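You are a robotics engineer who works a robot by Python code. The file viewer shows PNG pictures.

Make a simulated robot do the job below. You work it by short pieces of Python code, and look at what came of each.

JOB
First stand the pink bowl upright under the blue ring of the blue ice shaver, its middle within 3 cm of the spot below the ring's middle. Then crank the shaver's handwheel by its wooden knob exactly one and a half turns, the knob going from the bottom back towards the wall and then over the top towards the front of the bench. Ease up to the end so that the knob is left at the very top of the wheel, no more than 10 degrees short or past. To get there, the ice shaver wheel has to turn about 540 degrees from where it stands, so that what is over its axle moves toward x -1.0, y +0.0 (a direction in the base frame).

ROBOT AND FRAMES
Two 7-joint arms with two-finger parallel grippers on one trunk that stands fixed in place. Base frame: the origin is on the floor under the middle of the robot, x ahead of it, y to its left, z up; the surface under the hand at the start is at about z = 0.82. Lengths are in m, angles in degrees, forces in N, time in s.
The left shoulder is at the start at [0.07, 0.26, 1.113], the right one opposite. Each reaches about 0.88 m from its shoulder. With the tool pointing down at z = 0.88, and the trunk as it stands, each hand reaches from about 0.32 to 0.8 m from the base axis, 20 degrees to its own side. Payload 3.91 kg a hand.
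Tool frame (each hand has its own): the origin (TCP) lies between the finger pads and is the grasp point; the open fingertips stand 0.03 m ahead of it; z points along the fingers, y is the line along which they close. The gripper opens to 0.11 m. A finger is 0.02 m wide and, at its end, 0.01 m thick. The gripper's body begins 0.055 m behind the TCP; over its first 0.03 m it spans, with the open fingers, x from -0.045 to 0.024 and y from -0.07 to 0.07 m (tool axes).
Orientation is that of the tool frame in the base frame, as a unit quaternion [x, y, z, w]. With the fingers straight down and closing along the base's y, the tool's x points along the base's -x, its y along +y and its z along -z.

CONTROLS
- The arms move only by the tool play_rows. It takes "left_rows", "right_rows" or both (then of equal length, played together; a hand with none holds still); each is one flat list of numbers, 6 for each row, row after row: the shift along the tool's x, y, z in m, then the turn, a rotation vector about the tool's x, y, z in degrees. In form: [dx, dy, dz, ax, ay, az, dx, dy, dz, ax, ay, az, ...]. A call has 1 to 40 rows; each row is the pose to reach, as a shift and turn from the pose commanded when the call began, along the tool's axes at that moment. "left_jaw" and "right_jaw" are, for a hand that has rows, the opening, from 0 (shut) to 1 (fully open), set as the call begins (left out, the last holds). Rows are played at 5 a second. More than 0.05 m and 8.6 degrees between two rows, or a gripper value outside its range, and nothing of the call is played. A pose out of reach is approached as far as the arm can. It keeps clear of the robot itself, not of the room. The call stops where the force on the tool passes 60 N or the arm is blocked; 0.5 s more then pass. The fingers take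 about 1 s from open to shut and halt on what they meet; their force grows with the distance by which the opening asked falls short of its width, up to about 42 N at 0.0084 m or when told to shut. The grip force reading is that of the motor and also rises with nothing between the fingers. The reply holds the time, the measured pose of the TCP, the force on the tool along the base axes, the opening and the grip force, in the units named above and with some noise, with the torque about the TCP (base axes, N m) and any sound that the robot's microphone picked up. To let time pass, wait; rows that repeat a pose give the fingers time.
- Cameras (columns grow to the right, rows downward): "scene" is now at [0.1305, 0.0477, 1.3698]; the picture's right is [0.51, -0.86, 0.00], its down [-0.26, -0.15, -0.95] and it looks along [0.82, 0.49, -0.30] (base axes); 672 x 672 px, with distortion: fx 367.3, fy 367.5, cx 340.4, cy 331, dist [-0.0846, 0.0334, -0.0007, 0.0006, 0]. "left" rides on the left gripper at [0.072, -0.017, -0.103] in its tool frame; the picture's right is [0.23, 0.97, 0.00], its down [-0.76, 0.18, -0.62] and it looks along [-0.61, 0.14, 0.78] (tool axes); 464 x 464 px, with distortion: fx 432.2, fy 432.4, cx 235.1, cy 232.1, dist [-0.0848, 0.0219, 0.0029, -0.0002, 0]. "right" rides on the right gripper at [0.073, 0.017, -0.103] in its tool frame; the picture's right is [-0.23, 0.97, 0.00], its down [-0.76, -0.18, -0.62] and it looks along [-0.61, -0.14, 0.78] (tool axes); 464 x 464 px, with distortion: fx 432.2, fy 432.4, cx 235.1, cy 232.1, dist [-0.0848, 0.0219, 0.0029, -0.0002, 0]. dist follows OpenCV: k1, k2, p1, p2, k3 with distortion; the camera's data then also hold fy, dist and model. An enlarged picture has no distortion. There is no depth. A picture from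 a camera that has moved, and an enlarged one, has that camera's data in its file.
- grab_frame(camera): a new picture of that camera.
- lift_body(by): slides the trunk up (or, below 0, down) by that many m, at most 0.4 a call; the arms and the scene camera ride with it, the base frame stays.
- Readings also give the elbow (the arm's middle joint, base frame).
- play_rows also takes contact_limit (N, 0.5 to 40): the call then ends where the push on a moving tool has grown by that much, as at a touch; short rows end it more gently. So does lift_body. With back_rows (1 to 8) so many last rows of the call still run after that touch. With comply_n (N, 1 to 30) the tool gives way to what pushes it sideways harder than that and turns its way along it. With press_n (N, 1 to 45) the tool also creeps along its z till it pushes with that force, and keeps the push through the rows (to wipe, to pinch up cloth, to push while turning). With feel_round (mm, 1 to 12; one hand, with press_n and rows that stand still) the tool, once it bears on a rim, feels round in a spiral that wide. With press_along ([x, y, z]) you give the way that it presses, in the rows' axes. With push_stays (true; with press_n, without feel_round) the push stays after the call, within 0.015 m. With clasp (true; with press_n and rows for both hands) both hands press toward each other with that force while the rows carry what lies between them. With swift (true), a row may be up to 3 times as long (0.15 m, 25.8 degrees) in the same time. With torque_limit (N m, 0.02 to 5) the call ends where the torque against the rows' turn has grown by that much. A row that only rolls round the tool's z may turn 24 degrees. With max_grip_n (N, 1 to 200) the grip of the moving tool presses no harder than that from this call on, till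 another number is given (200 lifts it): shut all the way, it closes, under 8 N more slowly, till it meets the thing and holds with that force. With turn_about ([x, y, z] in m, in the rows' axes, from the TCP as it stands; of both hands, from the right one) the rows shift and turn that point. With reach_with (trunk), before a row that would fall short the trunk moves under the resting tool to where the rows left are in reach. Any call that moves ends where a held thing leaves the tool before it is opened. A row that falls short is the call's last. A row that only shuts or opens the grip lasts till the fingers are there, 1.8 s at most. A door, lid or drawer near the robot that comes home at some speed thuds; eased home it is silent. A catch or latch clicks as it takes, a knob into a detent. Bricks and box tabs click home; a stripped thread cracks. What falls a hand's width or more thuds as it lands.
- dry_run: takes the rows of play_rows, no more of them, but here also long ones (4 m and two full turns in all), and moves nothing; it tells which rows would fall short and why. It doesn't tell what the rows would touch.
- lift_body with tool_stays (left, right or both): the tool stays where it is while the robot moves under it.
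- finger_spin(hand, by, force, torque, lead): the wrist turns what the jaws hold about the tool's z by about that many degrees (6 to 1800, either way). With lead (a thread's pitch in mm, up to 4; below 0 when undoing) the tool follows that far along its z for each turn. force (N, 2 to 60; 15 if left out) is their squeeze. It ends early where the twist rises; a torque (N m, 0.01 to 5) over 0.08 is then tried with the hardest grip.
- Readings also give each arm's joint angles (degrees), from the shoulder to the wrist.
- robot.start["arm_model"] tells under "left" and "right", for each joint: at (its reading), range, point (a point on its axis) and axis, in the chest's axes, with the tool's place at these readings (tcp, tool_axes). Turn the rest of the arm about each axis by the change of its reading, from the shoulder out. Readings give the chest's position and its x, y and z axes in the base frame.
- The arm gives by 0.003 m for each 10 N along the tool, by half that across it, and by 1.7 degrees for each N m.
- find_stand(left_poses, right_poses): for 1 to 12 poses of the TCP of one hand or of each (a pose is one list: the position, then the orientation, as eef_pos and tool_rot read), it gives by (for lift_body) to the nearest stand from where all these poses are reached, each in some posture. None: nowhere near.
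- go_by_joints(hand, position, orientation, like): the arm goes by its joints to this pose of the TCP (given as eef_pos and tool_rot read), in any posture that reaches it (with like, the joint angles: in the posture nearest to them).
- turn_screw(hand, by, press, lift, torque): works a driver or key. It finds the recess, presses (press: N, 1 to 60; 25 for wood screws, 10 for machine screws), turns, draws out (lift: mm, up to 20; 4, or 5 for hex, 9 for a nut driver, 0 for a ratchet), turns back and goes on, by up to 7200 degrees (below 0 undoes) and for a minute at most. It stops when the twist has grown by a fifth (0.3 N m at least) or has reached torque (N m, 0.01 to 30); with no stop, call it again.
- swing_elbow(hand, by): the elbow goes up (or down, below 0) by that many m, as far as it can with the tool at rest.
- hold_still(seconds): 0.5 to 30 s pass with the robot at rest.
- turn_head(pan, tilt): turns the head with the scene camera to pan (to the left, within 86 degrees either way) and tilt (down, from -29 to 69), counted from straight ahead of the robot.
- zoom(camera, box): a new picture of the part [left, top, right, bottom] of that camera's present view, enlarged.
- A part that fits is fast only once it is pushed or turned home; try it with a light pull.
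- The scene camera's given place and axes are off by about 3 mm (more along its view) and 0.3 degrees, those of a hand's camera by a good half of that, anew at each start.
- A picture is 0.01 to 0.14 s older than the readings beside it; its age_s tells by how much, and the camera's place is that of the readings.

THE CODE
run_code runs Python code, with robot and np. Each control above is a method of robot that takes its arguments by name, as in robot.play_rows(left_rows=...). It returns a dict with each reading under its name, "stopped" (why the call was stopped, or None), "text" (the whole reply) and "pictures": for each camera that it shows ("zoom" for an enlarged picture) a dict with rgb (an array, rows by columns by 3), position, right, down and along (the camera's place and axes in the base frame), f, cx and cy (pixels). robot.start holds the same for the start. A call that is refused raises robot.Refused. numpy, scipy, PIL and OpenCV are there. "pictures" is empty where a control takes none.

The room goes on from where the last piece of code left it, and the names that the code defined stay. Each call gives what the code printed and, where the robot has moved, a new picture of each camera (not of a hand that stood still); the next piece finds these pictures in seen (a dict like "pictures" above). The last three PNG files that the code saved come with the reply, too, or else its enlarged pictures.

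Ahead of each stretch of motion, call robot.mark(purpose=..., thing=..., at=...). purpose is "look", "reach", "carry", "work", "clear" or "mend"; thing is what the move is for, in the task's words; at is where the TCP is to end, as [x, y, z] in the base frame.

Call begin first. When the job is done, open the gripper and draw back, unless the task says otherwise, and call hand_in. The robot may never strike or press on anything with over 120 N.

Request:
begin()

```text
The code runs in /workdir/runs/start0.
t: 0.0
left_eef_pos: [0.3575, 0.4277, 1.2074]
left_tool_rot: [0.0, 1.0, 0.0, 0.0]
left_ft_force: [-0.5, -0.3, 0.3]
left_wrist_torque: [0.02, 0.02, -0.01]
left_width: 0.1102
left_finger_force: 0.0
left_joint angles: [-0.5, 146.7, 19.2, 107.9, -79.8, 58.0, 124.3]
left_elbow: [0.1039, 0.4622, 1.4357]
right_eef_pos: [0.386, -0.0001, 1.2815]
right_tool_rot: [0.0, 1.0, 0.0, 0.0]
right_ft_force: [0.4, 0.3, 0.1]
right_wrist_torque: [0.01, 0.0, 0.0]
right_width: 0.11
right_finger_force: 0.0
right_joint angles: [168.3, -6.2, -128.5, 83.5, -43.2, 82.2, -171.3]
right_elbow: [0.167, -0.1979, 1.4777]
trunk travel left (down, up): [-0.623, 0.317]
chest position: [-0.0, -0.0004, 1.1121]
chest axes: [[1.0, 0.0, -0.0001], [0.0, 1.0, -0.0002], [0.0001, 0.0002, 1.0]]
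head pan, tilt: [30.6, 17.3]
at 0 s; pictures: scene, right, left
```

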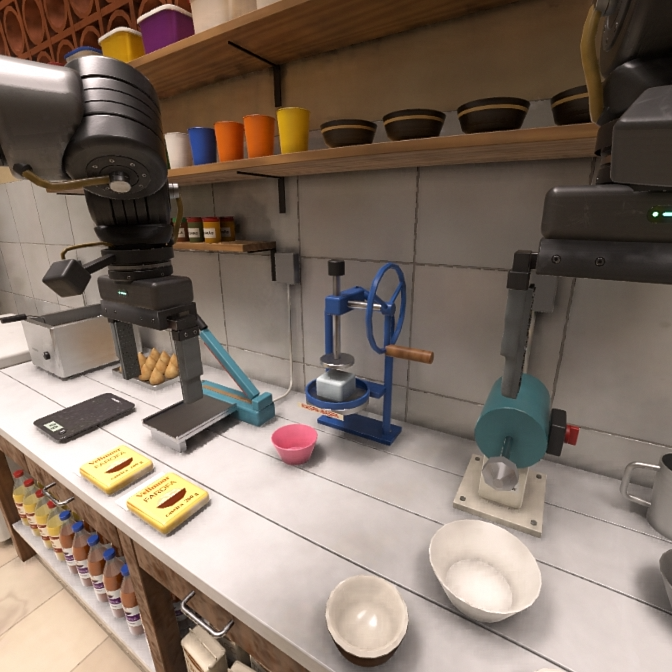

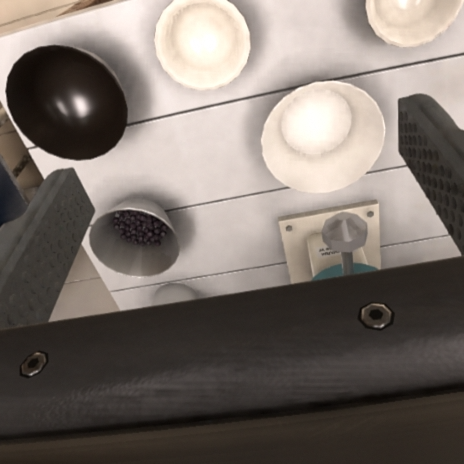

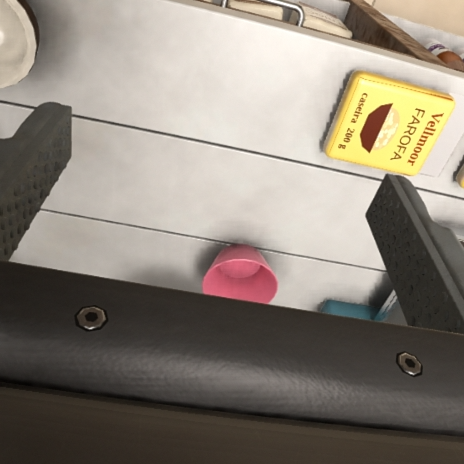

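```python
import json, cv2
from PIL import Image
print(robot.start.keys())
for k,p in robot.start['pictures'].items():
    print(k,{kk:(vv if kk!='rgb' else vv.shape) for kk,vv in p.items()})
print(robot.start['arm_model'])
z1=robot.zoom(camera='scene',box=[255,245,475,475])
p=z1['pictures']['zoom']; print({kk:(vv if kk!='rgb' else vv.shape) for kk,vv in p.items()})
z2=robot.zoom(camera='scene',box=[340,250,452,372])
z3=robot.zoom(camera='scene',box=[262,340,412,475])
```

```text
dict_keys(['stopped', 'text', 't', 'left_eef_pos', 'left_tool_rot', 'left_ft_force', 'left_wrist_torque', 'left_width', 'left_finger_force', 'left_joint angles', 'left_elbow', 'right_eef_pos', 'right_tool_rot', 'right_ft_force', 'right_wrist_torque', 'right_width', 'right_finger_force', 'right_joint angles', 'right_elbow', 'trunk travel left (down, up)', 'chest position', 'chest axes', 'head pan, tilt', 'pictures', 'arm_model'])
scene {'position': array([0.1305, 0.0477, 1.3698]), 'right': array([ 5.085e-01, -8.611e-01,  1.000e-04]), 'down': array([-0.2557, -0.1511, -0.9549]), 'along': array([ 0.8222,  0.4855, -0.297 ]), 'f': 367.3, 'cx': 340.4, 'cy': 331.0, 'fy': 367.5, 'dist': array([-0.0846,  0.0334, -0.0007,  0.0006,  0.    ]), 'model': 'radial', 'age_s': 0.116, 'rgb': (672, 672, 3)}
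right {'position': array([0.3141, 0.017 , 1.3858]), 'right': array([ 2.265e-01,  9.740e-01, -3.000e-04]), 'down': array([ 0.7622, -0.177 ,  0.6226]), 'along': array([ 0.6065, -0.1413, -0.7825]), 'f': 432.2, 'cx': 235.1, 'cy': 232.1, 'fy': 432.4, 'dist': array([-0.0848,  0.0219,  0.0029, -0.0002,  0.    ]), 'model': 'radial', 'age_s': 0.112, 'rgb': (464, 464, 3)}
left {'position': array([0.2838, 0.4117, 1.3109]), 'right': array([-2.283e-01,  9.736e-01,  3.000e-04]), 'down': array([0.7616, 0.1784, 0.623 ]), 'along': array([ 0.6065,  0.1425, -0.7823]), 'f': 432.2, 'cx': 235.1, 'cy': 232.1, 'fy': 432.4, 'dist': array([-0.0848,  0.0219,  0.0029, -0.0002,  0.    ]), 'model': 'radial', 'age_s': 0.117, 'rgb': (464, 464, 3)}
{'left': {'at': [-0.5, 146.68, 19.21, 107.94, -79.84, 57.99, 124.3], 'range': [[-66.0, 170.0], [-23.0, 147.0], [-147.0, 147.0], [2.0, 144.0], [-84.0, 84.0], [-115.0, 115.0], [-172.0, 172.0]], 'point': [[0.0699, 0.1876, 0.0001], [0.0699, 0.2599, 0.0001], [0.0707, 0.3223, 0.095], [0.102, 0.4592, 0.3217], [0.3195, 0.3729, 0.3263], [0.3566, 0.4272, 0.2853], [0.3566, 0.4272, 0.2303]], 'axis': [[0.0, -1.0, -0.0002], [1.0, 0.0, -0.0087], [-0.0073, -0.5492, -0.8356], [0.3245, 0.7892, -0.5215], [-0.2983, -0.4378, -0.8481], [-0.8263, 0.5632, -0.0002], [-0.0004, -0.0003, 1.0]], 'slides': [False, False, False, False, False, False, False], 'tcp': [0.3566, 0.4272, 0.0953], 'tool_axes': [[-1.0, -0.0003, -0.0004], [-0.0003, 1.0, 0.0003], [0.0004, 0.0003, -1.0]]}, 'right': {'at': [168.31, -6.24, -128.47, 83.51, -43.16, 82.22, -171.33], 'range': [[-66.0, 170.0], [-23.0, 147.0], [-147.0, 147.0], [2.0, 144.0], [-84.0, 84.0], [-115.0, 115.0], [-172.0, 172.0]], 'point': [[0.0699, -0.188, 0.0], [0.0699, -0.2604, 0.0], [0.0927, -0.248, 0.1105], [0.1644, -0.1951, 0.3619], [0.3103, -0.0122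, 0.3699], [0.3863, -0.0006, 0.3595], [0.3863, -0.0005, 0.3045]], 'axis': [[0.0, -1.0, -0.0002], [0.9793, 0.0, -0.2025], [0.2013, 0.1086, 0.9735], [-0.7804, 0.6184, 0.0924], [0.1331, 0.0199, 0.9909], [-0.1513, 0.9885, 0.0004], [0.0007, 0.0005, -1.0]], 'slides': [False, False, False, False, False, False, False], 'tcp': [0.3864, -0.0005, 0.1695], 'tool_axes': [[-1.0, -0.0007, -0.0007], [-0.0007, 1.0, 0.0005], [0.0007, 0.0005, -1.0]]}}
{'position': array([0.1305, 0.0477, 1.3698]), 'right': array([ 5.085e-01, -8.611e-01,  1.000e-04]), 'down': array([-0.2557, -0.1511, -0.9549]), 'along': array([ 0.8222,  0.4855, -0.297 ]), 'f': 1052.6, 'cx': 263.3, 'cy': 249.7, 'age_s': 0.116, 'rgb': (672, 672, 3)}
at 0 s; pictures: 002_zoom.png, 003_zoom.png, 004_zoom.png
```

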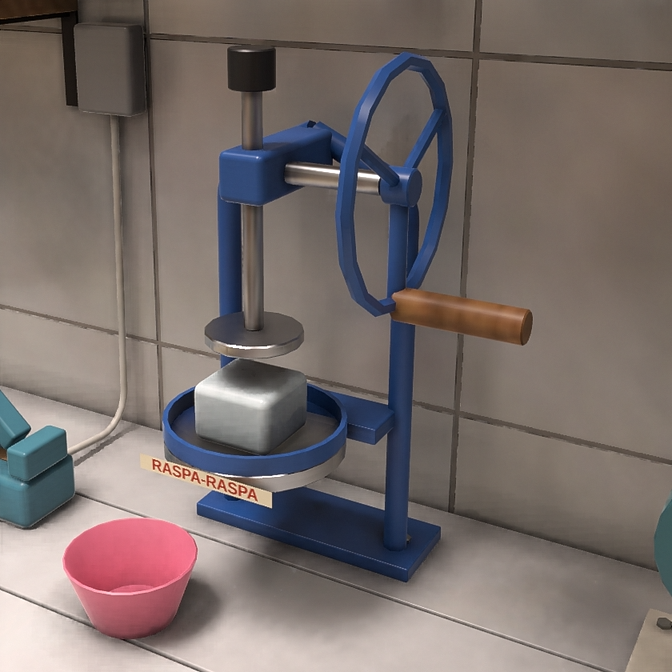

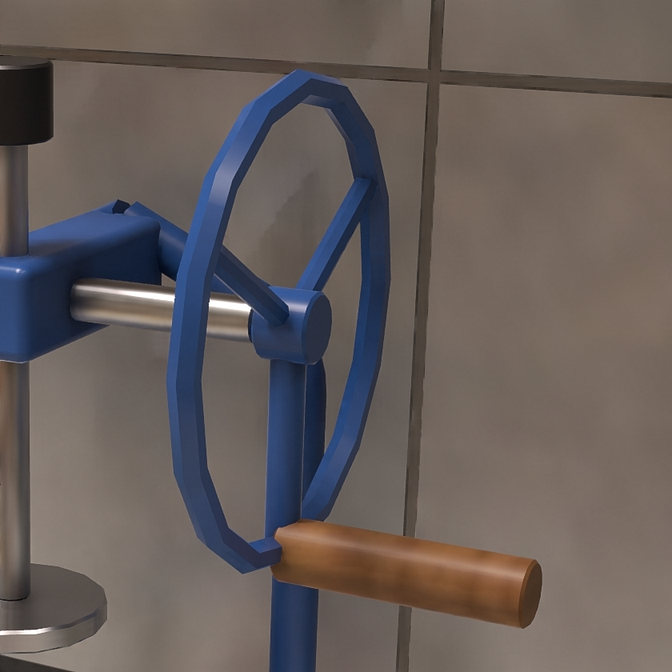

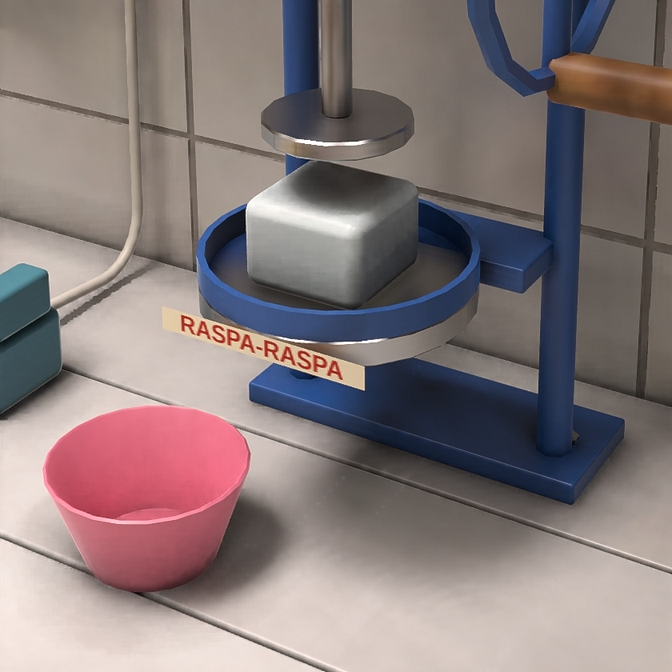

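```python
from scipy.spatial.transform import Rotation as Rot, Slerp
from scipy.optimize import least_squares
np.set_printoptions(precision=4,suppress=True,linewidth=160)
def ray(p,u,v):
    if 'dist' in p and p['dist'] is not None:
        K=np.array([[p['f'],0,p['cx']],[0,p.get('fy',p['f']),p['cy']],[0,0,1]])
        x,y=cv2.undistortPointsIter(np.array([[[u,v]]],float),K,np.array(p['dist']),None,None,(3,100,1e-9))[0,0]
    else:
        x=(u-p['cx'])/p['f']; y=(v-p['cy'])/p['f']
    d=x*np.array(p['right'])+y*np.array(p['down'])+np.array(p['along'])
    return np.array(p['position']),d/np.linalg.norm(d)
def onplane(p,u,v,ax,val):
    o,d=ray(p,u,v); return o+d*(val-o[ax])/d[ax]
def proj(p,X):
    X=np.atleast_2d(X)-np.array(p['position'])
    c=np.stack([X@np.array(p['right']),X@np.array(p['down']),X@np.array(p['along'])],1)
    if 'dist' in p and p['dist'] is not None:
        K=np.array([[p['f'],0,p['cx']],[0,p.get('fy',p['f']),p['cy']],[0,0,1]])
        return cv2.projectPoints(c,np.zeros(3),np.zeros(3),K,np.array(p['dist']))[0][:,0]
    return np.stack([c[:,0]/c[:,2]*p['f']+p['cx'],c[:,1]/c[:,2]*p['f']+p['cy']],1)
def tri(obs):
    A=np.zeros((3,3));b=np.zeros(3)
    for p,u,v in obs:
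        o,d=ray(p,u,v);M=np.eye(3)-np.outer(d,d);A+=M;b+=M@o
    X=np.linalg.solve(A,b)
    return X,[np.linalg.norm(np.cross(X-ray(p,u,v)[0],ray(p,u,v)[1])) for p,u,v in obs]
Z1=z1['pictures']['zoom'];Z2=z2['pictures']['zoom'];Z3=z3['pictures']['zoom']
S0=robot.start['pictures']['scene'];L0=robot.start['pictures']['left'];R0=robot.start['pictures']['right']
for n,(u,v) in dict(fl=(250,399),fr=(574,503),br=(623,437)).items():
    print(n,onplane(Z3,u,v,2,0.82))
ZL=robot.zoom(camera='left',box=[180,215,300,335])['pictures']['zoom']
ZB=robot.zoom(camera='scene',box=[240,390,352,502])['pictures']['zoom']
ZF=robot.zoom(camera='left',box=[310,50,464,204])['pictures']['zoom']
```

```text
fl [0.875 0.562 0.82 ]
fr [0.8771 0.3417 0.82  ]
br [0.9545 0.3426 0.82  ]
at 0 s; pictures: 005_zoom.png, 006_zoom.png, 007_zoom.png
```

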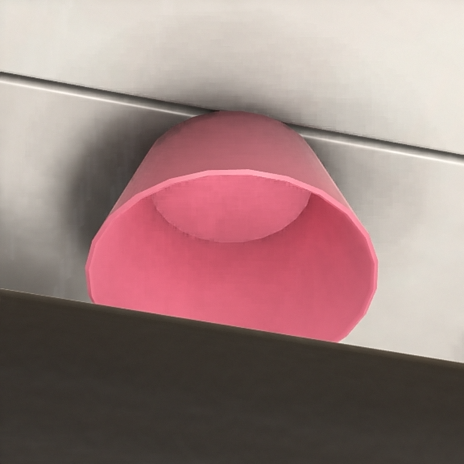

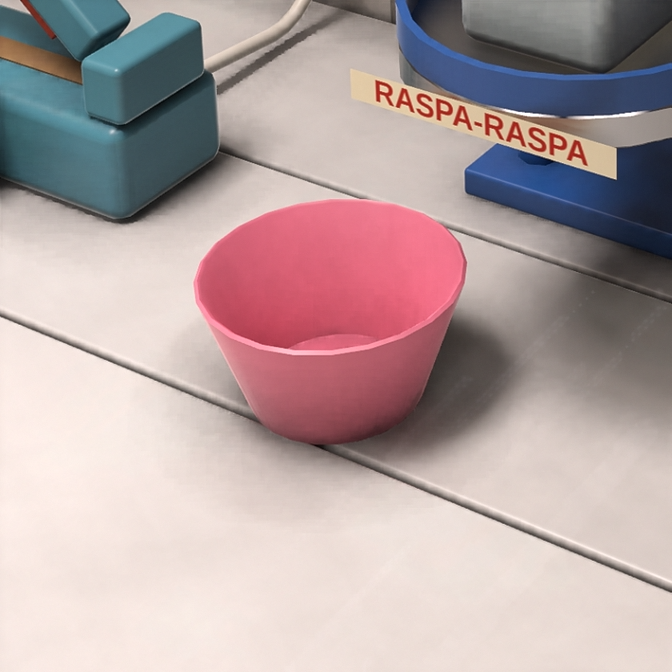

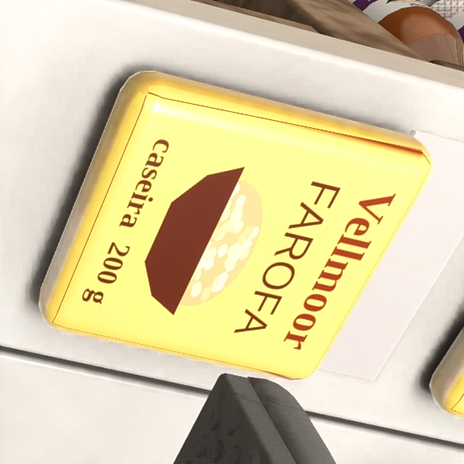

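```python
def circ(c,r,ax=2,n=720):
    t=np.linspace(0,2*np.pi,n,endpoint=False)
    if ax==2: return np.array(c)+r*np.stack([np.cos(t),np.sin(t),0*t],1)
    if ax==1: return np.array(c)+r*np.stack([np.cos(t),0*t,np.sin(t)],1)
def cres(p,pts,c,r,ax=2):
    # residual in metres: ray hit on the plane
    out=[]
    for u,v in pts:
        X=onplane(p,u,v,ax,c[ax]); out.append(np.linalg.norm(X-np.array(c))-r)
    return out
rimB=[(195,290),(201,262),(224,236),(260,214),(304,201),(350,199),(396,205),(434,218),(459,240),(467,265),(462,293),(438,320),(398,342),(350,353),(297,355),(249,346),(212,323)]
rimL=[(86,270),(93,240),(113,211),(145,187),(191,172),(241,168),(291,178),(334,199),(363,228),(377,261),(375,296),(355,330),(90,297)]
f=lambda q: cres(ZB,rimB,q[:3],q[3])+cres(ZL,rimL,q[:3],q[3])
s=least_squares(f,[0.7,0.5,0.87,0.05]); print(s.x,np.abs(s.fun).max())
botB=[(262,423),(285,438),(320,444),(360,440),(395,425),(413,406)]
botL=[(165,132),(195,116),(230,110),(265,116),(292,130)]
f=lambda q: cres(ZB,botB,q[:3],q[3])+cres(ZL,botL,q[:3],q[3])
s2=least_squares(f,[0.7,0.5,0.82,0.035]); print(s2.x,np.abs(s2.fun).max())
f=lambda q: cres(ZB,botB,[*s.x[:2],q[0]],q[1])+cres(ZL,botL,[*s.x[:2],q[0]],q[1])
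s3=least_squares(f,[0.82,0.035]); print(s3.x,np.abs(s3.fun).max())
for z in (0.81,0.82,0.83,0.85,0.87):
    print(z,[onplane(ZB,u,v,2,z)[:2] for u,v in [(0,313),(671,588)]],[onplane(ZL,u,v,2,z)[:2] for u,v in [(0,75),(463,156)]])
ZF2=robot.zoom(camera='scene',box=[112,446,224,558])['pictures']['zoom']
```

```text
[0.7173 0.5201 0.878  0.0551] 0.002082314922877533
[0.7148 0.519  0.8252 0.0352] 0.0010679313673781152
[0.824  0.0363] 0.0013192352469333646
0.81 [array([0.6987, 0.6932]), array([0.7003, 0.3536])] [array([0.6952, 0.4238]), array([0.6942, 0.6115])]
0.82 [array([0.6885, 0.6817]), array([0.6901, 0.3481])] [array([0.687 , 0.4236]), array([0.686 , 0.6075])]
0.83 [array([0.6784, 0.6702]), array([0.68  , 0.3427])] [array([0.6788, 0.4233]), array([0.6778, 0.6035])]
0.85 [array([0.6581, 0.6471]), array([0.6596, 0.3317])] [array([0.6623, 0.4228]), array([0.6614, 0.5955])]
0.87 [array([0.6378, 0.6241]), array([0.6392, 0.3208])] [array([0.6459, 0.4224]), array([0.645 , 0.5875])]
at 0 s; pictures: 008_zoom.png
```

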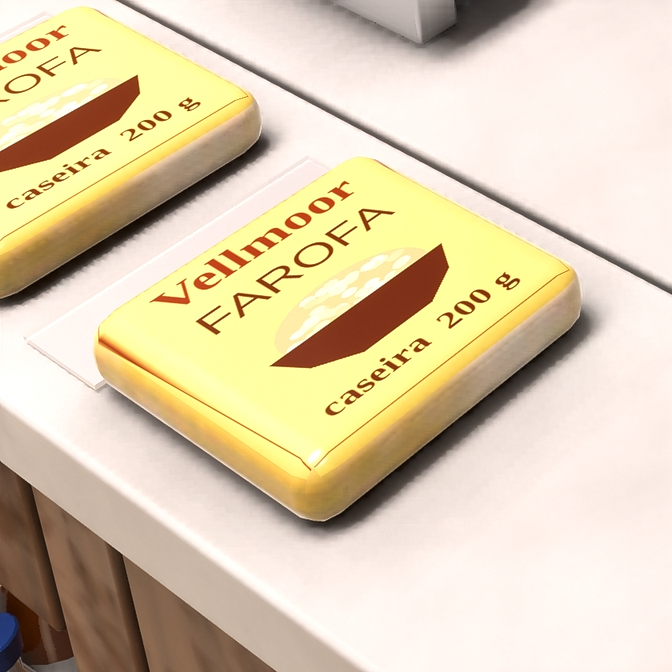

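```python
print(tri([(ZF2,271,366),(ZF,245,167)]),tri([(ZF2,442,243),(ZF,175,314)]))
ZT=0.823
for n,(u,v) in dict(fl=(250,399),fr=(574,503),br=(623,437)).items():
    print(n,onplane(Z3,u,v,2,ZT))
ZR=robot.zoom(camera='scene',box=[285,335,397,447])['pictures']['zoom']
ZH=robot.zoom(camera='scene',box=[305,250,417,362])['pictures']['zoom']
ZW=robot.zoom(camera='scene',box=[380,130,672,422])['pictures']['zoom']
```

```text
(array([0.421 , 0.627 , 0.8475]), [np.float64(0.0003727148557861219), np.float64(0.0003727148557862778)]) (array([0.4861, 0.6267, 0.8484]), [np.float64(9.038984645005731e-05), np.float64(9.038984645037551e-05)])
fl [0.8709 0.5592 0.823 ]
fr [0.873  0.3401 0.823 ]
br [0.95  0.341 0.823]
at 0 s; pictures: 009_zoom.png, 010_zoom.png, 011_zoom.png
```

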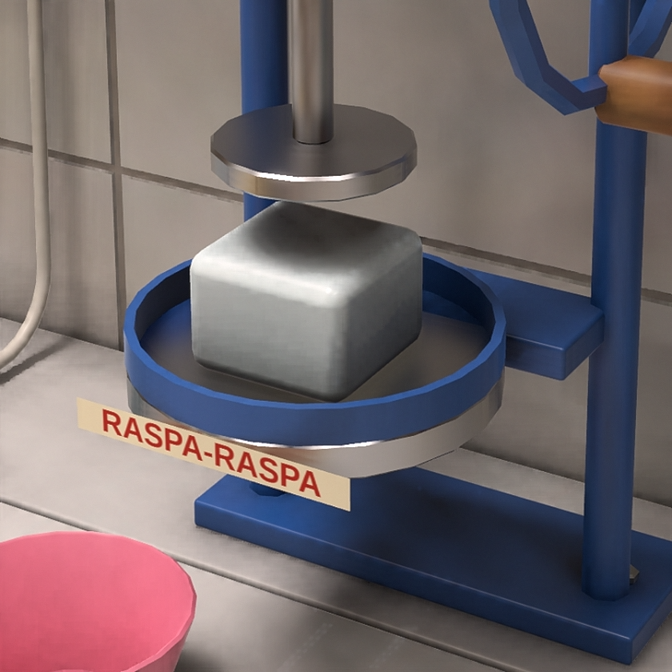

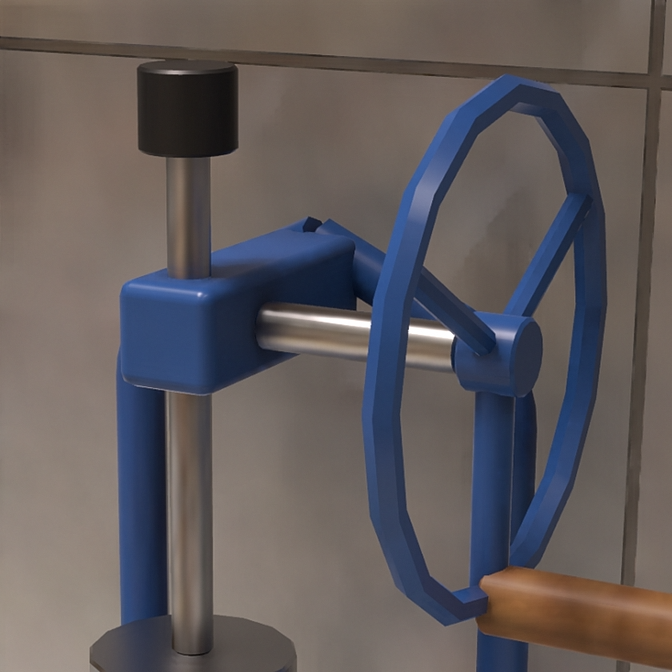

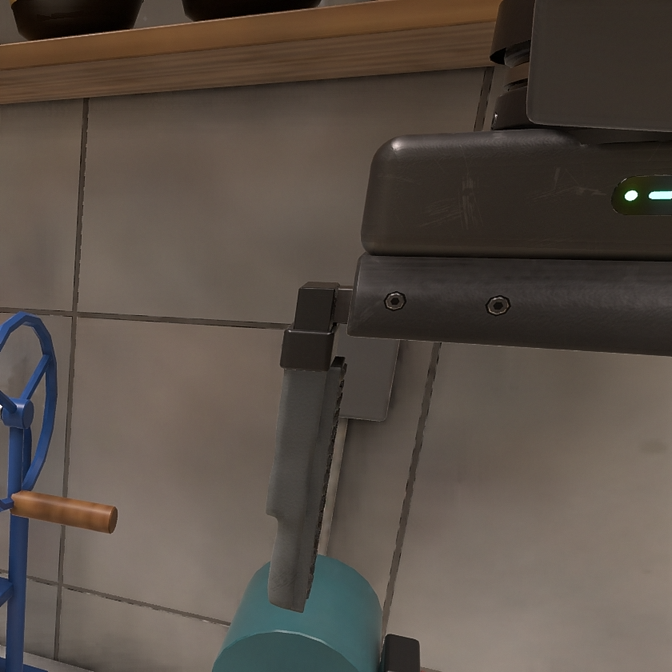

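```python
YC=0.4497
ringtop=[(124,335),(128,308),(150,282),(190,260),(430,254),(469,270),(496,296),(507,326),(500,355),(470,381),(425,399),(366,408),(302,409),(238,403),(182,388),(142,362)]
f=lambda q: cres(ZR,ringtop,[q[0],YC,q[1]],q[2])
s=least_squares(f,[0.8,0.97,0.08]); print('ring',s.x,np.abs(s.fun).max())
XC=s.x[0]
print('spindle',onplane(ZH,188,66,1,YC),onplane(ZH,190,276,1,YC),onplane(ZH,193,650,1,YC))
print('label at', [onplane(ZR,u,v,0,XC-0.083) for u,v in [(77,399),(80,427),(351,479),(351,511)]])
print('ring low edge front', onplane(ZR,315,448,0,XC-0.08*0.86), onplane(ZR,360,478,0,XC-0.08*0.75))
for X in (XC,XC+0.005,XC+0.01):
    print('X',X)
    for n,(p,u,v) in dict(axle_in=(ZH,268,326),hubface=(ZH,527,358),hubface2=(Z2,316,327),knobend=(Z2,531,594),knobroot=(Z2,285,553),top=(Z2,304,76)).items():
        print(n,onplane(p,u,v,0,X))
print('wall', onplane(Z1,440,511,2,ZT),onplane(Z1,640,570,2,ZT))
print('posts',onplane(ZR,607,594,2,ZT+0.016))
```

```text
ring [0.7996 0.9861 0.0759] 0.0017158040109894468
spindle [0.7947 0.4497 1.2825] [0.7957 0.4497 1.2075] [0.7971 0.4497 1.0623]
label at [array([0.7166, 0.5056, 0.9735]), array([0.7166, 0.5047, 0.9619]), array([0.7166, 0.3862, 0.9749]), array([0.7166, 0.3862, 0.9622])]
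ring low edge front [0.7308 0.4095 0.9735] [0.7396 0.3957 0.9609]
X 0.7995646590588592
axle_in [0.7996 0.4195 1.1918]
hubface [0.7996 0.32   1.1926]
hubface2 [0.7996 0.3207 1.1932]
knobend [0.7996 0.2338 1.1056]
knobroot [0.7996 0.3293 1.1033]
top [0.7996 0.3294 1.2839]
X 0.8045646590588592
axle_in [0.8046 0.4223 1.1905]
hubface [0.8046 0.3221 1.1913]
hubface2 [0.8046 0.3227 1.1919]
knobend [0.8046 0.2352 1.1036]
knobroot [0.8046 0.3314 1.1013]
top [0.8046 0.3315 1.2832]
X 0.8095646590588592
axle_in [0.8096 0.4251 1.1892]
hubface [0.8096 0.3241 1.1899]
hubface2 [0.8096 0.3248 1.1906]
knobend [0.8096 0.2366 1.1017]
knobroot [0.8096 0.3335 1.0993]
top [0.8096 0.3336 1.2826]
wall [0.9948 0.3584 0.823 ] [0.9926 0.1699 0.823 ]
posts [0.8915 0.3603 0.839 ]
at 0 s; pictures: none, as the robot has not moved
```

```python
ZG=robot.zoom(camera='scene',box=[20,190,250,420])['pictures']['zoom']
ZG2=robot.zoom(camera='scene',box=[0,40,260,300])['pictures']['zoom']
def draw(p,polys,name,scale=1):
    im=np.ascontiguousarray(p['rgb']).copy()
    if scale!=1: im=cv2.resize(im,None,fx=scale,fy=scale,interpolation=cv2.INTER_CUBIC)
    for P,col in polys:
        uv=(proj(p,P)+0.5)*scale-0.5
        if len(uv)==1: cv2.drawMarker(im,tuple(int(round(a)) for a in uv[0]),col,cv2.MARKER_CROSS,10,1)
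        else: cv2.polylines(im,[np.round(uv*16).astype(np.int32)],False,col,1,cv2.LINE_AA,4)
    Image.fromarray(im).save(name)
def boxlines(lo,hi):
    L=[]
    for a in range(3):
        b,c=[i for i in range(3) if i!=a]
        for vb in (lo[b],hi[b]):
            for vc in (lo[c],hi[c]):
                P=np.zeros((2,3));P[:,b]=vb;P[:,c]=vc;P[0,a]=lo[a];P[1,a]=hi[a];L.append(P)
    return L
p0=np.array(robot.start['left_eef_pos']);Rr0=Rot.from_quat(robot.start['left_tool_rot'])
T=lambda P: Rr0.apply(P)+p0
camR=np.array([[0.228,0.974,0],[-0.762,0.178,-0.623],[-0.6065,0.1425,0.782]])
camP=np.array([0.072,-0.017,-0.103])
polys=[(T(P),(0,255,0)) for P in boxlines([-0.045,-0.07,-0.085],[0.024,0.07,-0.055])]
polys+=[(T(P@camR+camP),(255,0,0)) for P in boxlines([-0.021,-0.021,-0.025],[0.021,0.021,0])]
polys+=[(T(circ([0,0,z],0.045)),(0,255,255)) for z in (-0.135,-0.16,-0.19)]
draw(ZG,polys,'g.png',1.5)
Image.fromarray(ZG['rgb']).save('g0.png');Image.fromarray(ZG2['rgb']).save('g2.png')
```

```text
at 0 s; pictures: g.png, g0.png, g2.png
```

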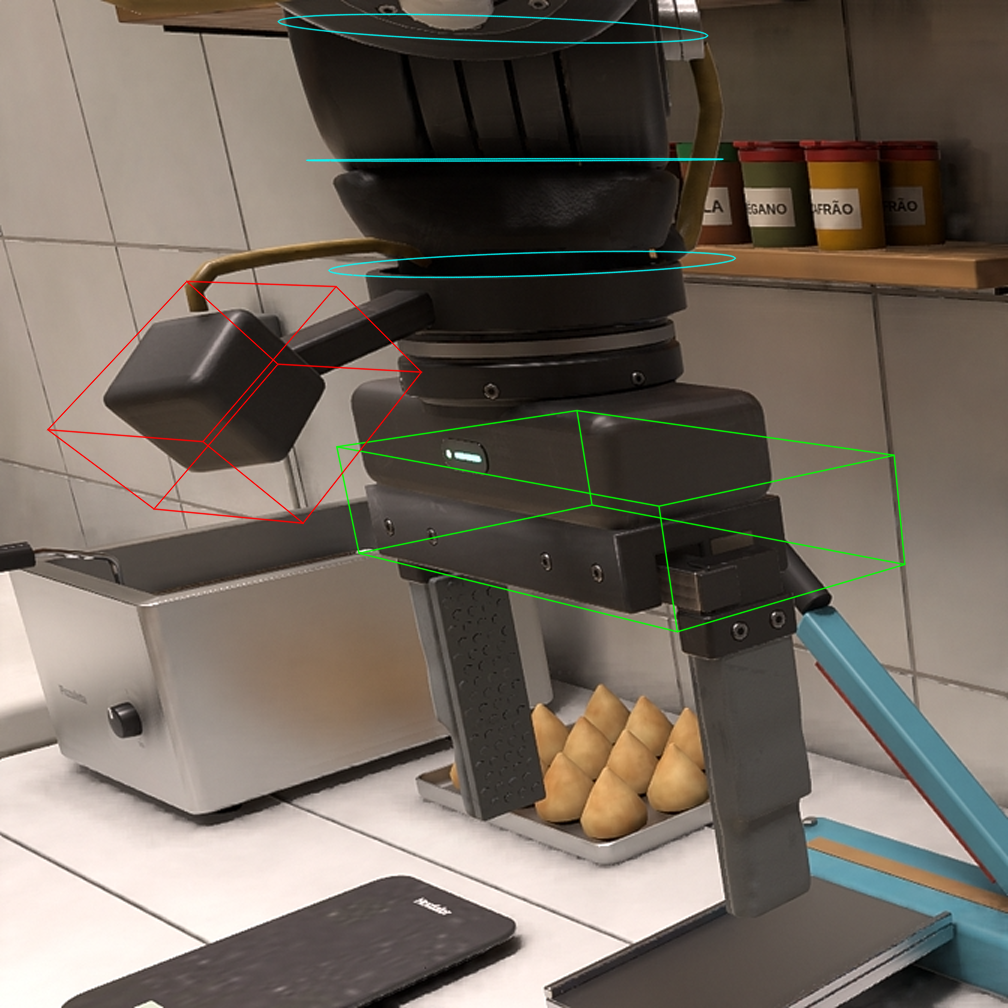

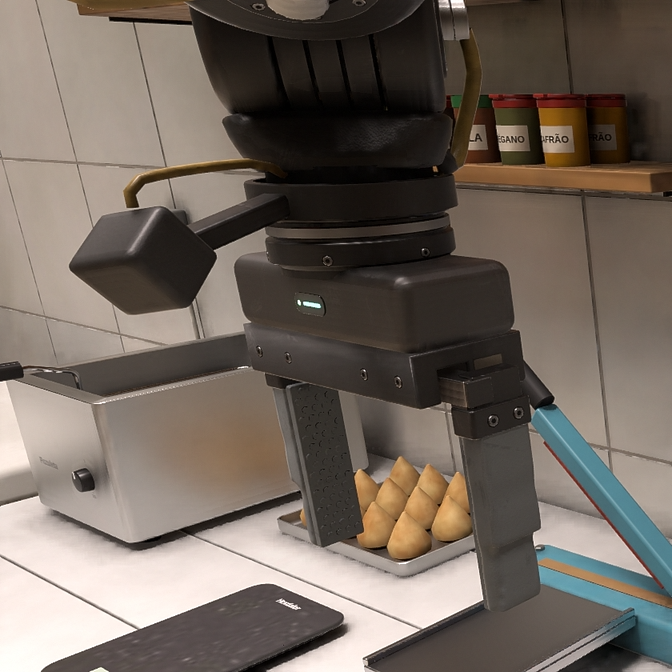

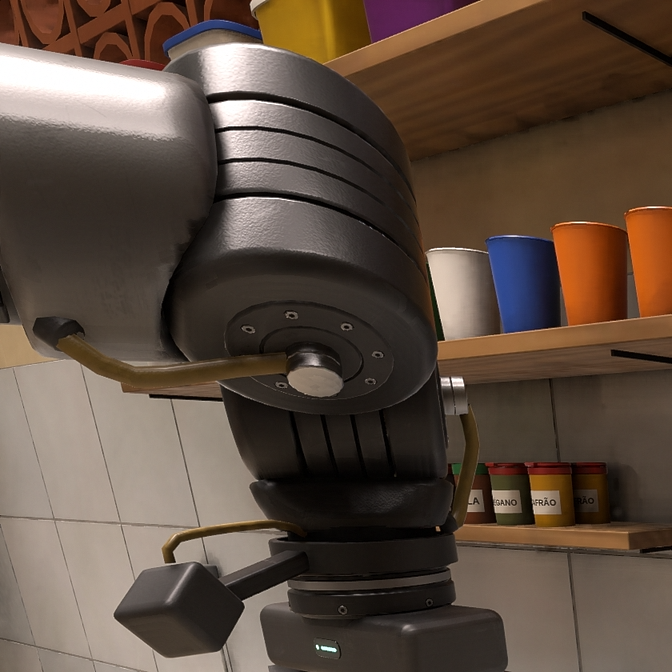

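```python
AM=robot.start['arm_model']
def fk(q,hand='left',chest=np.array([0,-0.0004,1.1121])):
    m=AM[hand];R=np.eye(3);t=np.zeros(3);pts=[];axs=[]
    for i in range(7):
        a=np.array(m['axis'][i]);a=a/np.linalg.norm(a);p=np.array(m['point'][i])
        pts.append(R@p+t+chest);axs.append(R@a)
        Ri=Rot.from_rotvec(a*np.radians(q[i]-m['at'][i])).as_matrix()
        t=t+R@(p-Ri@p);R=R@Ri
    return R@np.array(m['tcp'])+t+chest,Rot.from_matrix(R@np.array(m['tool_axes']).T),np.array(pts),np.array(axs)
def ori(yaw,pitch,roll):
    # tool z: azimuth yaw, pitch below level; roll 0: camera (tool x) below; roll about tool z
    y,p=np.radians([yaw,pitch])
    z=np.array([np.cos(y)*np.cos(p),np.sin(y)*np.cos(p),-np.sin(p)]);yy=np.array([-np.sin(y),np.cos(y),0])
    return Rot.from_matrix(np.stack([np.cross(yy,z),yy,z],1))*Rot.from_euler('z',roll,degrees=True)
def ik(p,R,q0,hand='left',chest=np.array([0,-0.0004,1.1121]),w=1e-5):
    rg=np.array(AM[hand]['range'])
    def f(q):
        pp,RR,_,_=fk(q,hand,chest)
        return np.r_[pp-p,0.2*(RR*R.inv()).as_rotvec(),w*(q-q0)]
    s=least_squares(f,np.clip(q0,rg[:,0]+.01,rg[:,1]-.01),bounds=(rg[:,0],rg[:,1]),x_scale=30,max_nfev=60)
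    return s.x,np.linalg.norm(s.fun[:6])
def rel(p0,R0,p,R):
    return list(R0.inv().apply(np.array(p)-p0))+list((R0.inv()*R).as_rotvec(degrees=True))
print(ori(0,90,0).as_quat(),ori(0,0,-90).as_matrix())
q0=np.array(AM['left']['at'])
for name,p,R in [('up',[0.70,0.512,0.86],ori(15,20,179)),('up-',[0.70,0.512,0.86],ori(15,20,-179)),('down',[0.70,0.512,0.86],ori(15,32,0)),('crank',[0.797,0.26,1.103],ori(10,0,-90)),('crankfar',[0.887,0.26,1.193],ori(10,0,-90))]:
    r=robot.dry_run(left_rows=[float(a) for a in rel(p0,Rr0,p,R)])
    print(name,r['text'])
```

```text
[0. 1. 0. 0.] [[ 0.  0.  1.]
 [-1.  0.  0.]
 [-0. -1.  0.]]
up left hand would fall short: row 1 (row 1: joint 1, 2 at its end (1 is at the shoulder); short by 0.015 m and 5.0 degrees; another posture of the arm reaches the last pose; with reach_with the robot looks for a place from which the rows are in reach)
up- left hand would fall short: row 1 (row 1: joint 1, 2 at its end (1 is at the shoulder); short by 0.015 m and 5.0 degrees; another posture of the arm reaches the last pose; with reach_with the robot looks for a place from which the rows are in reach)
down every row is in reach
crank left hand would fall short: row 1 (row 1: joint 5, 7 at its end (1 is at the shoulder); short by 0.311 m and 82.0 degrees; another posture of the arm reaches the last pose; with reach_with the robot looks for a place from which the rows are in reach)
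crankfar left hand would fall short: row 1 (row 1: joint 5, 7 at its end (1 is at the shoulder); short by 0.308 m and 70.0 degrees; another posture of the arm reaches the last pose; with reach_with the robot looks for a place from which the rows are in reach)
at 0 s; pictures: scene
```

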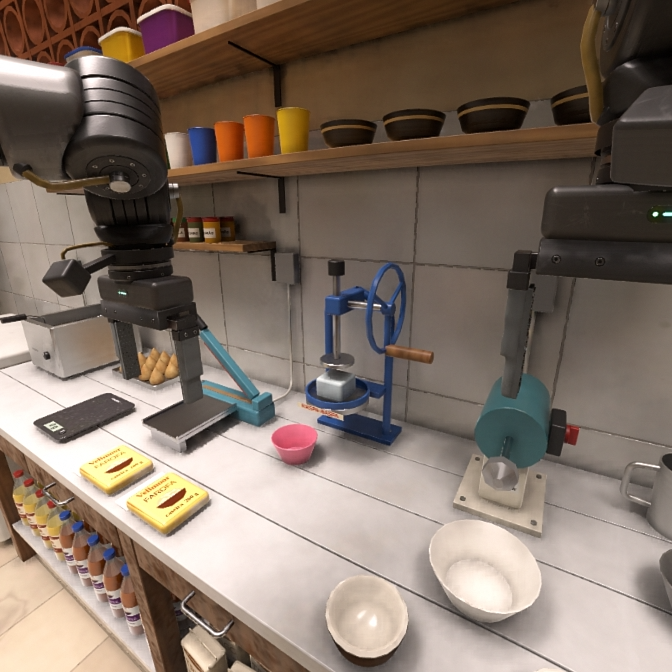

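```python
import time
rg=np.array(AM['left']['range'])
def ikfast(p,R,q0,chest=np.array([0,-0.0004,1.1121]),it=60,null=0.0,hand='left'):
    q=np.array(q0,float)
    for k in range(it):
        pp,RR,pts,axs=fk(q,hand,chest)
        e=np.r_[np.array(p)-pp,0.2*(R*RR.inv()).as_rotvec()]
        if np.linalg.norm(e)<1e-4 and (null==0 or k>2): break
        J=np.r_[np.cross(axs,pp-pts).T,0.2*axs.T]
        free=np.ones(7,bool)
        for _ in range(3):
            Jf=J*free
            Ji=Jf.T@np.linalg.inv(Jf@Jf.T+1e-4*np.eye(6))
            dq=np.degrees(Ji@e)
            if null and k<2:
                u=(q-rg.mean(1))/(rg[:,1]-rg[:,0])*2
                dq+=(np.eye(7)-Ji@Jf)@(-null*u**3*free)
            m=np.abs(dq).max()
            if m>15: dq*=15/m
            bad=((q+dq<rg[:,0])|(q+dq>rg[:,1]))&free
            if not bad.any(): break
            free&=~bad
        q=np.clip(q+dq,rg[:,0],rg[:,1])
    return q,np.linalg.norm(e)
rng=np.random.default_rng(0)
def sols(p,R,n=25,chest=np.array([0,-0.0004,1.1121])):
    out=[]
    for i in range(n):
        q,e=ikfast(p,R,rng.uniform(rg[:,0],rg[:,1]),chest,it=40)
        if e<1e-3: out.append(q)
    return sorted(out,key=lambda q:fk(q,'left',chest)[2][3][2])
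t0=time.time()
for name,p,R in [('up',[0.775,0.45,0.86],ori(10,20,179)),('down',[0.775,0.45,0.86],ori(10,30,0)),('crank-90',[0.887,0.26,1.193],ori(5,0,-90)),('crank+90',[0.887,0.26,1.193],ori(5,0,90))]:
    print(name)
    for q in sols(p,R):
        pts=fk(q)[2];print(np.round(q),'elb',np.round(pts[3],2),'j5',np.round(pts[4],2))
print(time.time()-t0)
```

```text
up
[  36.   13.   11.   75.  -11.  -42. -171.] elb [0.31 0.35 0.83] j5 [0.53 0.41 0.9 ]
[  36.   15.    9.   75.  -11.  -42. -167.] elb [0.31 0.36 0.83] j5 [0.53 0.42 0.9 ]
[  36.   17.    6.   75.  -11.  -42. -164.] elb [0.31 0.37 0.84] j5 [0.53 0.42 0.9 ]
[ 48.  -9.  49.  75.  -7. -47. 142.] elb [0.36 0.22 0.87] j5 [0.54 0.37 0.9 ]
[  39.   33.  -21.   75.   -9.  -38. -135.] elb [0.29 0.46 0.88] j5 [0.53 0.44 0.91]
[  46.   42.  -42.   75.   -7.  -37. -117.] elb [0.3  0.5  0.92] j5 [0.53 0.45 0.93]
[ 75. -17.  97.  75.   3. -48.  85.] elb [0.43 0.18 1.01] j5 [0.56 0.35 0.95]
[ 70.  49. -89.  75.  -1. -35. -86.] elb [0.32 0.53 1.02] j5 [0.53 0.45 0.95]
[ 83. -15. 111.  75.   6. -47.  70.] elb [0.44 0.19 1.06] j5 [0.57 0.36 0.96]
[  88.   46. -123.   75.    3.  -36.  -64.] elb [0.35 0.51 1.09] j5 [0.54 0.45 0.96]
[  99.   39. -147.   75.    6.  -36.  -46.] elb [0.38 0.48 1.13] j5 [0.55 0.44 0.98]
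[100.  -1. 146.  75.  10. -44.  27.] elb [0.45 0.27 1.15] j5 [0.57 0.39 0.99]
down
[ 46.  36. -26.  73. -25. -45.  59.] elb [0.31 0.47 0.91] j5 [0.54 0.46 0.96]
[ 47.  37. -28.  73. -25. -44.  61.] elb [0.31 0.48 0.92] j5 [0.54 0.46 0.96]
[ 54.  43. -47.  73. -25. -40.  76.] elb [0.32 0.5  0.96] j5 [0.55 0.46 0.97]
[ 59.  46. -57.  73. -24. -38.  83.] elb [0.32 0.51 0.98] j5 [0.55 0.46 0.98]
[ 61.  46. -61.  73. -24. -37.  86.] elb [0.32 0.51 0.99] j5 [0.55 0.46 0.98]
[  76.  -16.   87.   73.   25.  -46. -103.] elb [0.43 0.18 1.02] j5 [0.58 0.36 0.99]
[ 73.  48. -84.  73. -21. -33. 100.] elb [0.33 0.52 1.04] j5 [0.55 0.45 0.99]
[ 76.  48. -89.  73. -20. -32. 103.] elb [0.34 0.52 1.05] j5 [0.55 0.45 1.  ]
[ 77.  48. -91.  73. -20. -32. 104.] elb [0.34 0.52 1.05] j5 [0.55 0.45 1.  ]
[  93.   44. -123.   74.  -14.  -28.  123.] elb [0.36 0.51 1.11] j5 [0.56 0.44 1.01]
[  95.   -8.  126.   73.   23.  -35. -140.] elb [0.45 0.23 1.13] j5 [0.58 0.39 1.02]
crank-90
[ 72.   2.  -9.  58.   8. -40.  94.] elb [0.44 0.27 1.02] j5 [0.64 0.24 1.14]
[ 72.   3. -11.  58.   8. -40.  97.] elb [0.44 0.27 1.02] j5 [0.64 0.24 1.14]
[ 72.  -7.   9.  57.  11. -37.  72.] elb [0.44 0.22 1.03] j5 [0.64 0.22 1.15]
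[ 73.  -9.  13.  57.  12. -37.  68.] elb [0.44 0.21 1.03] j5 [0.64 0.22 1.15]
[ 73. -11.  16.  57.  12. -36.  64.] elb [0.44 0.2  1.03] j5 [0.64 0.22 1.15]
[ 73. -11.  17.  57.  12. -36.  63.] elb [0.44 0.2  1.03] j5 [0.64 0.22 1.15]
[ 74. -12.  20.  57.  13. -35.  60.] elb [0.44 0.19 1.04] j5 [0.64 0.22 1.15]
[ 75. -14.  23.  57.  13. -35.  56.] elb [0.43 0.18 1.04] j5 [0.64 0.21 1.16]
[ 76. -15.  27.  57.  13. -34.  52.] elb [0.43 0.17 1.05] j5 [0.64 0.21 1.16]
[ 77. -17.  32.  57.  13. -33.  47.] elb [0.43 0.16 1.05] j5 [0.64 0.21 1.16]
[ 78. -18.  35.  57.  13. -33.  44.] elb [0.43 0.16 1.06] j5 [0.64 0.21 1.16]
[ 78. -19.  36.  57.  13. -32.  42.] elb [0.43 0.16 1.06] j5 [0.64 0.21 1.16]
[ 81.  19. -50.  58.  -3. -41. 144.] elb [0.43 0.36 1.08] j5 [0.64 0.28 1.16]
[ 82.  20. -52.  58.  -3. -41. 146.] elb [0.43 0.36 1.08] j5 [0.64 0.28 1.16]
[ 88.  23. -66.  58.  -7. -40. 162.] elb [0.43 0.38 1.11] j5 [0.63 0.29 1.18]
[ 111.   20. -119.   57.  -13.  -33. -146.] elb [0.42 0.37 1.23] j5 [0.63 0.27 1.22]
[116. -19. 138.  58.   1. -22. -45.] elb [0.41 0.15 1.25] j5 [0.63 0.22 1.21]
[118. -18. 143.  58.  -0. -22. -49.] elb [0.41 0.16 1.26] j5 [0.63 0.22 1.22]
[ 118.   14. -142.   57.  -13.  -30. -124.] elb [0.41 0.33 1.27] j5 [0.63 0.26 1.22]
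crank+90
[ 73.   6. -18.  58.   6. -41. -75.] elb [0.44 0.29 1.03] j5 [0.64 0.25 1.14]
[  73.   -8.   11.   57.   12.  -37. -110.] elb [0.44 0.21 1.03] j5 [0.64 0.22 1.15]
[ 73.   8. -21.  58.   5. -41. -71.] elb [0.44 0.3  1.03] j5 [0.64 0.25 1.14]
[  73.   -9.   13.   57.   12.  -36. -113.] elb [0.44 0.2  1.03] j5 [0.64 0.22 1.15]
[  74.  -13.   21.   57.   13.  -35. -121.] elb [0.44 0.19 1.04] j5 [0.64 0.21 1.16]
[  74.  -13.   21.   57.   13.  -35. -121.] elb [0.44 0.19 1.04] j5 [0.64 0.21 1.16]
[  76.  -16.   30.   57.   13.  -34. -131.] elb [0.43 0.17 1.05] j5 [0.64 0.21 1.16]
[ 81.  19. -49.  58.  -3. -41. -37.] elb [0.43 0.36 1.08] j5 [0.64 0.28 1.16]
[ 82.  20. -52.  58.  -4. -41. -33.] elb [0.43 0.36 1.08] j5 [0.64 0.28 1.17]
[ 84.  21. -57.  58.  -5. -41. -28.] elb [0.43 0.37 1.09] j5 [0.64 0.28 1.17]
[ 92.  24. -74.  58.  -8. -40. -10.] elb [0.43 0.38 1.13] j5 [0.63 0.29 1.18]
[ 97.  24. -87.  57. -11. -38.   3.] elb [0.42 0.39 1.16] j5 [0.63 0.29 1.2 ]
[ 98.  24. -88.  57. -11. -38.   4.] elb [0.42 0.39 1.16] j5 [0.63 0.29 1.2 ]
[ 112.   20. -121.   57.  -13.  -33.   36.] elb [0.42 0.36 1.23] j5 [0.63 0.27 1.22]
[118. -17. 145.  58.  -1. -22. 129.] elb [0.41 0.16 1.26] j5 [0.63 0.22 1.22]
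[ 119.   12. -145.   57.  -13.  -29.   60.] elb [0.41 0.32 1.27] j5 [0.63 0.26 1.23]
0.5396432876586914
at 0 s; pictures: none, as the robot has not moved
```

```python
cmdp=p0.copy();cmdR=Rr0
last=robot.start
def show(r):
    print('t',r['t'],'stopped',r['stopped'])
    for k in r:
        if k.startswith('left_') or k=='chest position': print(' ',k,r[k])
    extra=[l for l in r['text'].split('\n') if not l.startswith(('left_','right_','t:','chest','trunk','head'))]
    if extra: print(extra)
def rows_of(poses):
    out=[]
    for p,R in poses: out+=rel(cmdp,cmdR,p,R)
    return [float(a) for a in out]
def play(poses,quiet=False,**kw):
    global cmdp,cmdR,last
    r=robot.play_rows(left_rows=rows_of(poses),**kw);last=r
    if r['stopped'] is None: cmdp,cmdR=np.array(poses[-1][0]),poses[-1][1]
    else: cmdp,cmdR=np.array(r['left_eef_pos']),Rot.from_quat(r['left_tool_rot'])
    if not quiet:
        show(r);print('  err',np.array(r['left_eef_pos'])-poses[-1][0],(Rot.from_quat(r['left_tool_rot'])*poses[-1][1].inv()).as_rotvec(degrees=True))
    return r
ease=lambda s: s*s*(3-2*s)
def bez(P,s):
    P=[np.array(p,float) for p in P]
    while len(P)>1: P=[a+(b-a)*s for a,b in zip(P[:-1],P[1:])]
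    return P[0]
def path(ctrl,R1,n,rs=(0,1),start=None):
    ps,Rs=start if start else (cmdp,cmdR)
    sl=Slerp([0,1],Rot.concatenate([Rs,R1]))
    return [(bez([ps]+list(ctrl),ease(i/n)),sl(ease(np.clip((i/n-rs[0])/(rs[1]-rs[0]),0,1)))) for i in range(1,n+1)]
P1=path([[0.50,0.48,1.075]],ori(0,36,0),14)
P2=path([[0.55,0.52,0.96],[0.615,0.52,0.912]],ori(0,32,0),10,start=P1[-1])
P3=path([[0.695,0.52,0.862]],ori(0,32,0),4,start=P2[-1])
P4=path([[0.775,0.45,0.862]],ori(0,32,0),4,start=P3[-1])
d=robot.dry_run(left_rows=rows_of(P1+P2+P3+P4));print(d['text'])
if 'every row is in reach' in d['text']:
    robot.mark(purpose='reach',thing='pink bowl',at=[0.695,0.52,0.862])
    r=play(P1)
```

```text
left hand would fall short: row 30, 31, 32 (row 30: joint 1, 2 at its end (1 is at the shoulder); short by 0.025 m and 0.0 degrees; another posture of the arm reaches the last pose; with reach_with the robot looks for a place from which the rows are in reach)
at 0 s; pictures: scene
```

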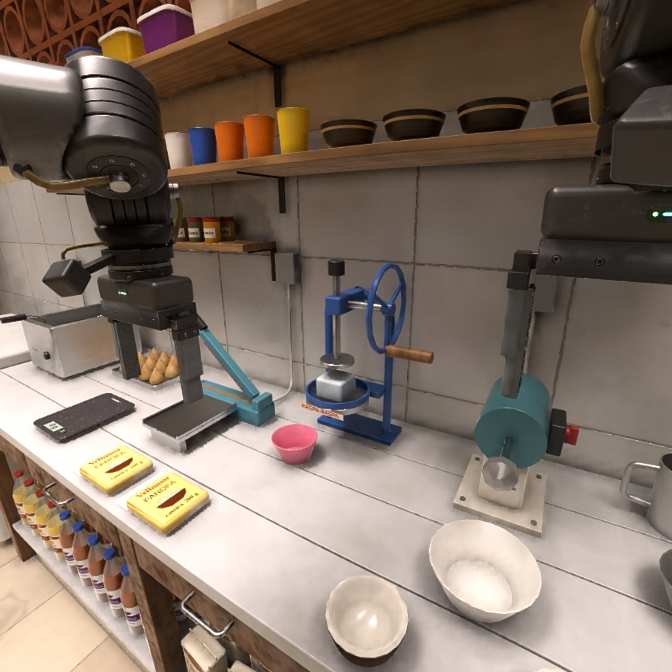

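```python
def ikq3(p,R,q3,seed,chest=np.array([0,-0.0004,1.1121])):
    def f(q):
        pp,RR,_,_=fk(q,'left',chest)
        return np.r_[pp-p,0.2*(RR*R.inv()).as_rotvec(),1e-3*(q[2]-q3)]
    s=least_squares(f,seed,x_scale=30)
    return s.x,np.linalg.norm(s.fun)
for W in ([0.50,0.48,1.075],[0.53,0.49,1.05]):
  for q3 in (-30,-50,-70):
    q1,e=ikq3(np.array(W),ori(0,34,0),q3,[50,60,q3,100,-30,-60,90])
    print(W,np.round(q1),e)
    for s in np.linspace(0,1,6):
        pp,RR,pts,_=fk(q0+(q1-q0)*s);print('   ',np.round(pp,3),np.round(RR.as_matrix()[:,2],2),'elb',np.round(pts[3],2),'j5',np.round(pts[4],2))
```

```text
[0.5, 0.48, 1.075] [ 66.  82. -30. 128. -80. -18. 130.] 3.816489900921131e-07
    [0.357 0.427 1.207] [ 0.  0. -1.] elb [0.1  0.46 1.43] j5 [0.32 0.37 1.44]
    [0.339 0.512 1.179] [ 0.21  0.02 -0.98] elb [0.04 0.53 1.38] j5 [0.26 0.46 1.41]
    [0.342 0.562 1.13 ] [ 0.38  0.03 -0.92] elb [0.01 0.59 1.3 ] j5 [0.23 0.52 1.36]
    [0.377 0.571 1.082] [ 0.53  0.03 -0.84] elb [0.02 0.62 1.22] j5 [0.23 0.55 1.3 ]
    [0.435 0.542 1.06 ] [ 0.68  0.03 -0.73] elb [0.07 0.64 1.15] j5 [0.25 0.54 1.26]
    [0.5   0.48  1.075] [ 0.83  0.   -0.56] elb [0.14 0.63 1.11] j5 [0.29 0.5  1.24]
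[0.5, 0.48, 1.075] [ 83.  84. -50. 128. -75. -18. 130.] 4.773701063117632e-11
    [0.357 0.427 1.207] [ 0.  0. -1.] elb [0.1  0.46 1.43] j5 [0.32 0.37 1.44]
    [0.328 0.524 1.18 ] [ 0.23  0.02 -0.97] elb [0.03 0.53 1.38] j5 [0.25 0.47 1.41]
    [0.327 0.577 1.125] [ 0.4   0.02 -0.92] elb [-0.01  0.58  1.29] j5 [0.21 0.54 1.36]
    [0.365 0.583 1.072] [ 0.55  0.02 -0.84] elb [0.   0.62 1.21] j5 [0.21 0.56 1.29]
    [0.431 0.547 1.051] [ 0.69  0.01 -0.72] elb [0.06 0.64 1.15] j5 [0.25 0.55 1.25]
    [0.5   0.48  1.075] [ 0.83  0.   -0.56] elb [0.13 0.63 1.12] j5 [0.29 0.5  1.24]
[0.5, 0.48, 1.075] [101.  85. -70. 128. -72. -18. 130.] 3.085003205554491e-10
    [0.357 0.427 1.207] [ 0.  0. -1.] elb [0.1  0.46 1.43] j5 [0.32 0.37 1.44]
    [0.316 0.535 1.181] [ 0.24  0.01 -0.97] elb [0.01 0.53 1.37] j5 [0.24 0.48 1.41]
    [0.31  0.591 1.116] [ 0.42  0.01 -0.91] elb [-0.03  0.58  1.28] j5 [0.19 0.56 1.35]
    [0.354 0.591 1.056] [ 0.56 -0.01 -0.83] elb [-0.01  0.62  1.19] j5 [0.2  0.58 1.27]
    [0.429 0.548 1.039] [ 0.69 -0.01 -0.72] elb [0.05 0.64 1.14] j5 [0.24 0.55 1.23]
    [0.5   0.48  1.075] [ 0.83  0.   -0.56] elb [0.13 0.63 1.13] j5 [0.29 0.5  1.24]
[0.53, 0.49, 1.05] [ 60.  80. -30. 122. -73. -22. 122.] 2.626011121432792e-10
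    [0.357 0.427 1.207] [ 0.  0. -1.] elb [0.1  0.46 1.43] j5 [0.32 0.37 1.44]
    [0.349 0.515 1.177] [ 0.22  0.01 -0.98] elb [0.05 0.53 1.38] j5 [0.27 0.47 1.41]
    [0.361 0.568 1.126] [ 0.4   0.02 -0.92] elb [0.02 0.59 1.3 ] j5 [0.24 0.53 1.36]
    [0.4   0.581 1.075] [ 0.56  0.03 -0.83] elb [0.03 0.62 1.21] j5 [0.25 0.56 1.29]
    [0.461 0.553 1.045] [ 0.7   0.02 -0.71] elb [0.08 0.64 1.14] j5 [0.28 0.56 1.24]
    [0.53 0.49 1.05] [ 0.83  0.   -0.56] elb [0.15 0.63 1.09] j5 [0.32 0.51 1.21]
[0.53, 0.49, 1.05] [ 76.  83. -50. 123. -67. -22. 122.] 1.281019806837947e-06
    [0.357 0.427 1.207] [ 0.  0. -1.] elb [0.1  0.46 1.43] j5 [0.32 0.37 1.44]
    [0.339 0.526 1.178] [ 0.24  0.01 -0.97] elb [0.03 0.53 1.38] j5 [0.26 0.48 1.41]
    [0.345 0.583 1.122] [ 0.42  0.02 -0.91] elb [0.   0.59 1.29] j5 [0.22 0.55 1.35]
    [0.387 0.594 1.065] [ 0.57  0.02 -0.82] elb [0.01 0.62 1.21] j5 [0.23 0.58 1.28]
    [0.456 0.559 1.036] [ 0.7   0.01 -0.71] elb [0.07 0.64 1.14] j5 [0.27 0.56 1.23]
    [0.53 0.49 1.05] [ 0.83  0.   -0.56] elb [0.14 0.63 1.11] j5 [0.32 0.51 1.21]
[0.53, 0.49, 1.05] [ 93.  84. -70. 123. -64. -21. 123.] 8.62257589610796e-11
    [0.357 0.427 1.207] [ 0.  0. -1.] elb [0.1  0.46 1.43] j5 [0.32 0.37 1.44]
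    [0.327 0.538 1.179] [ 0.25  0.01 -0.97] elb [0.02 0.53 1.37] j5 [0.24 0.49 1.41]
    [0.328 0.598 1.113] [ 0.44  0.01 -0.9 ] elb [-0.02  0.59  1.28] j5 [0.2  0.56 1.34]
    [0.375 0.603 1.05 ] [ 0.58 -0.01 -0.81] elb [-0.    0.62  1.19] j5 [0.22 0.59 1.26]
    [0.453 0.561 1.024] [ 0.71 -0.01 -0.71] elb [0.06 0.64 1.14] j5 [0.27 0.57 1.22]
    [0.53 0.49 1.05] [ 0.83  0.   -0.56] elb [0.14 0.63 1.13] j5 [0.32 0.51 1.21]
at 0 s; pictures: none, as the robot has not moved
```

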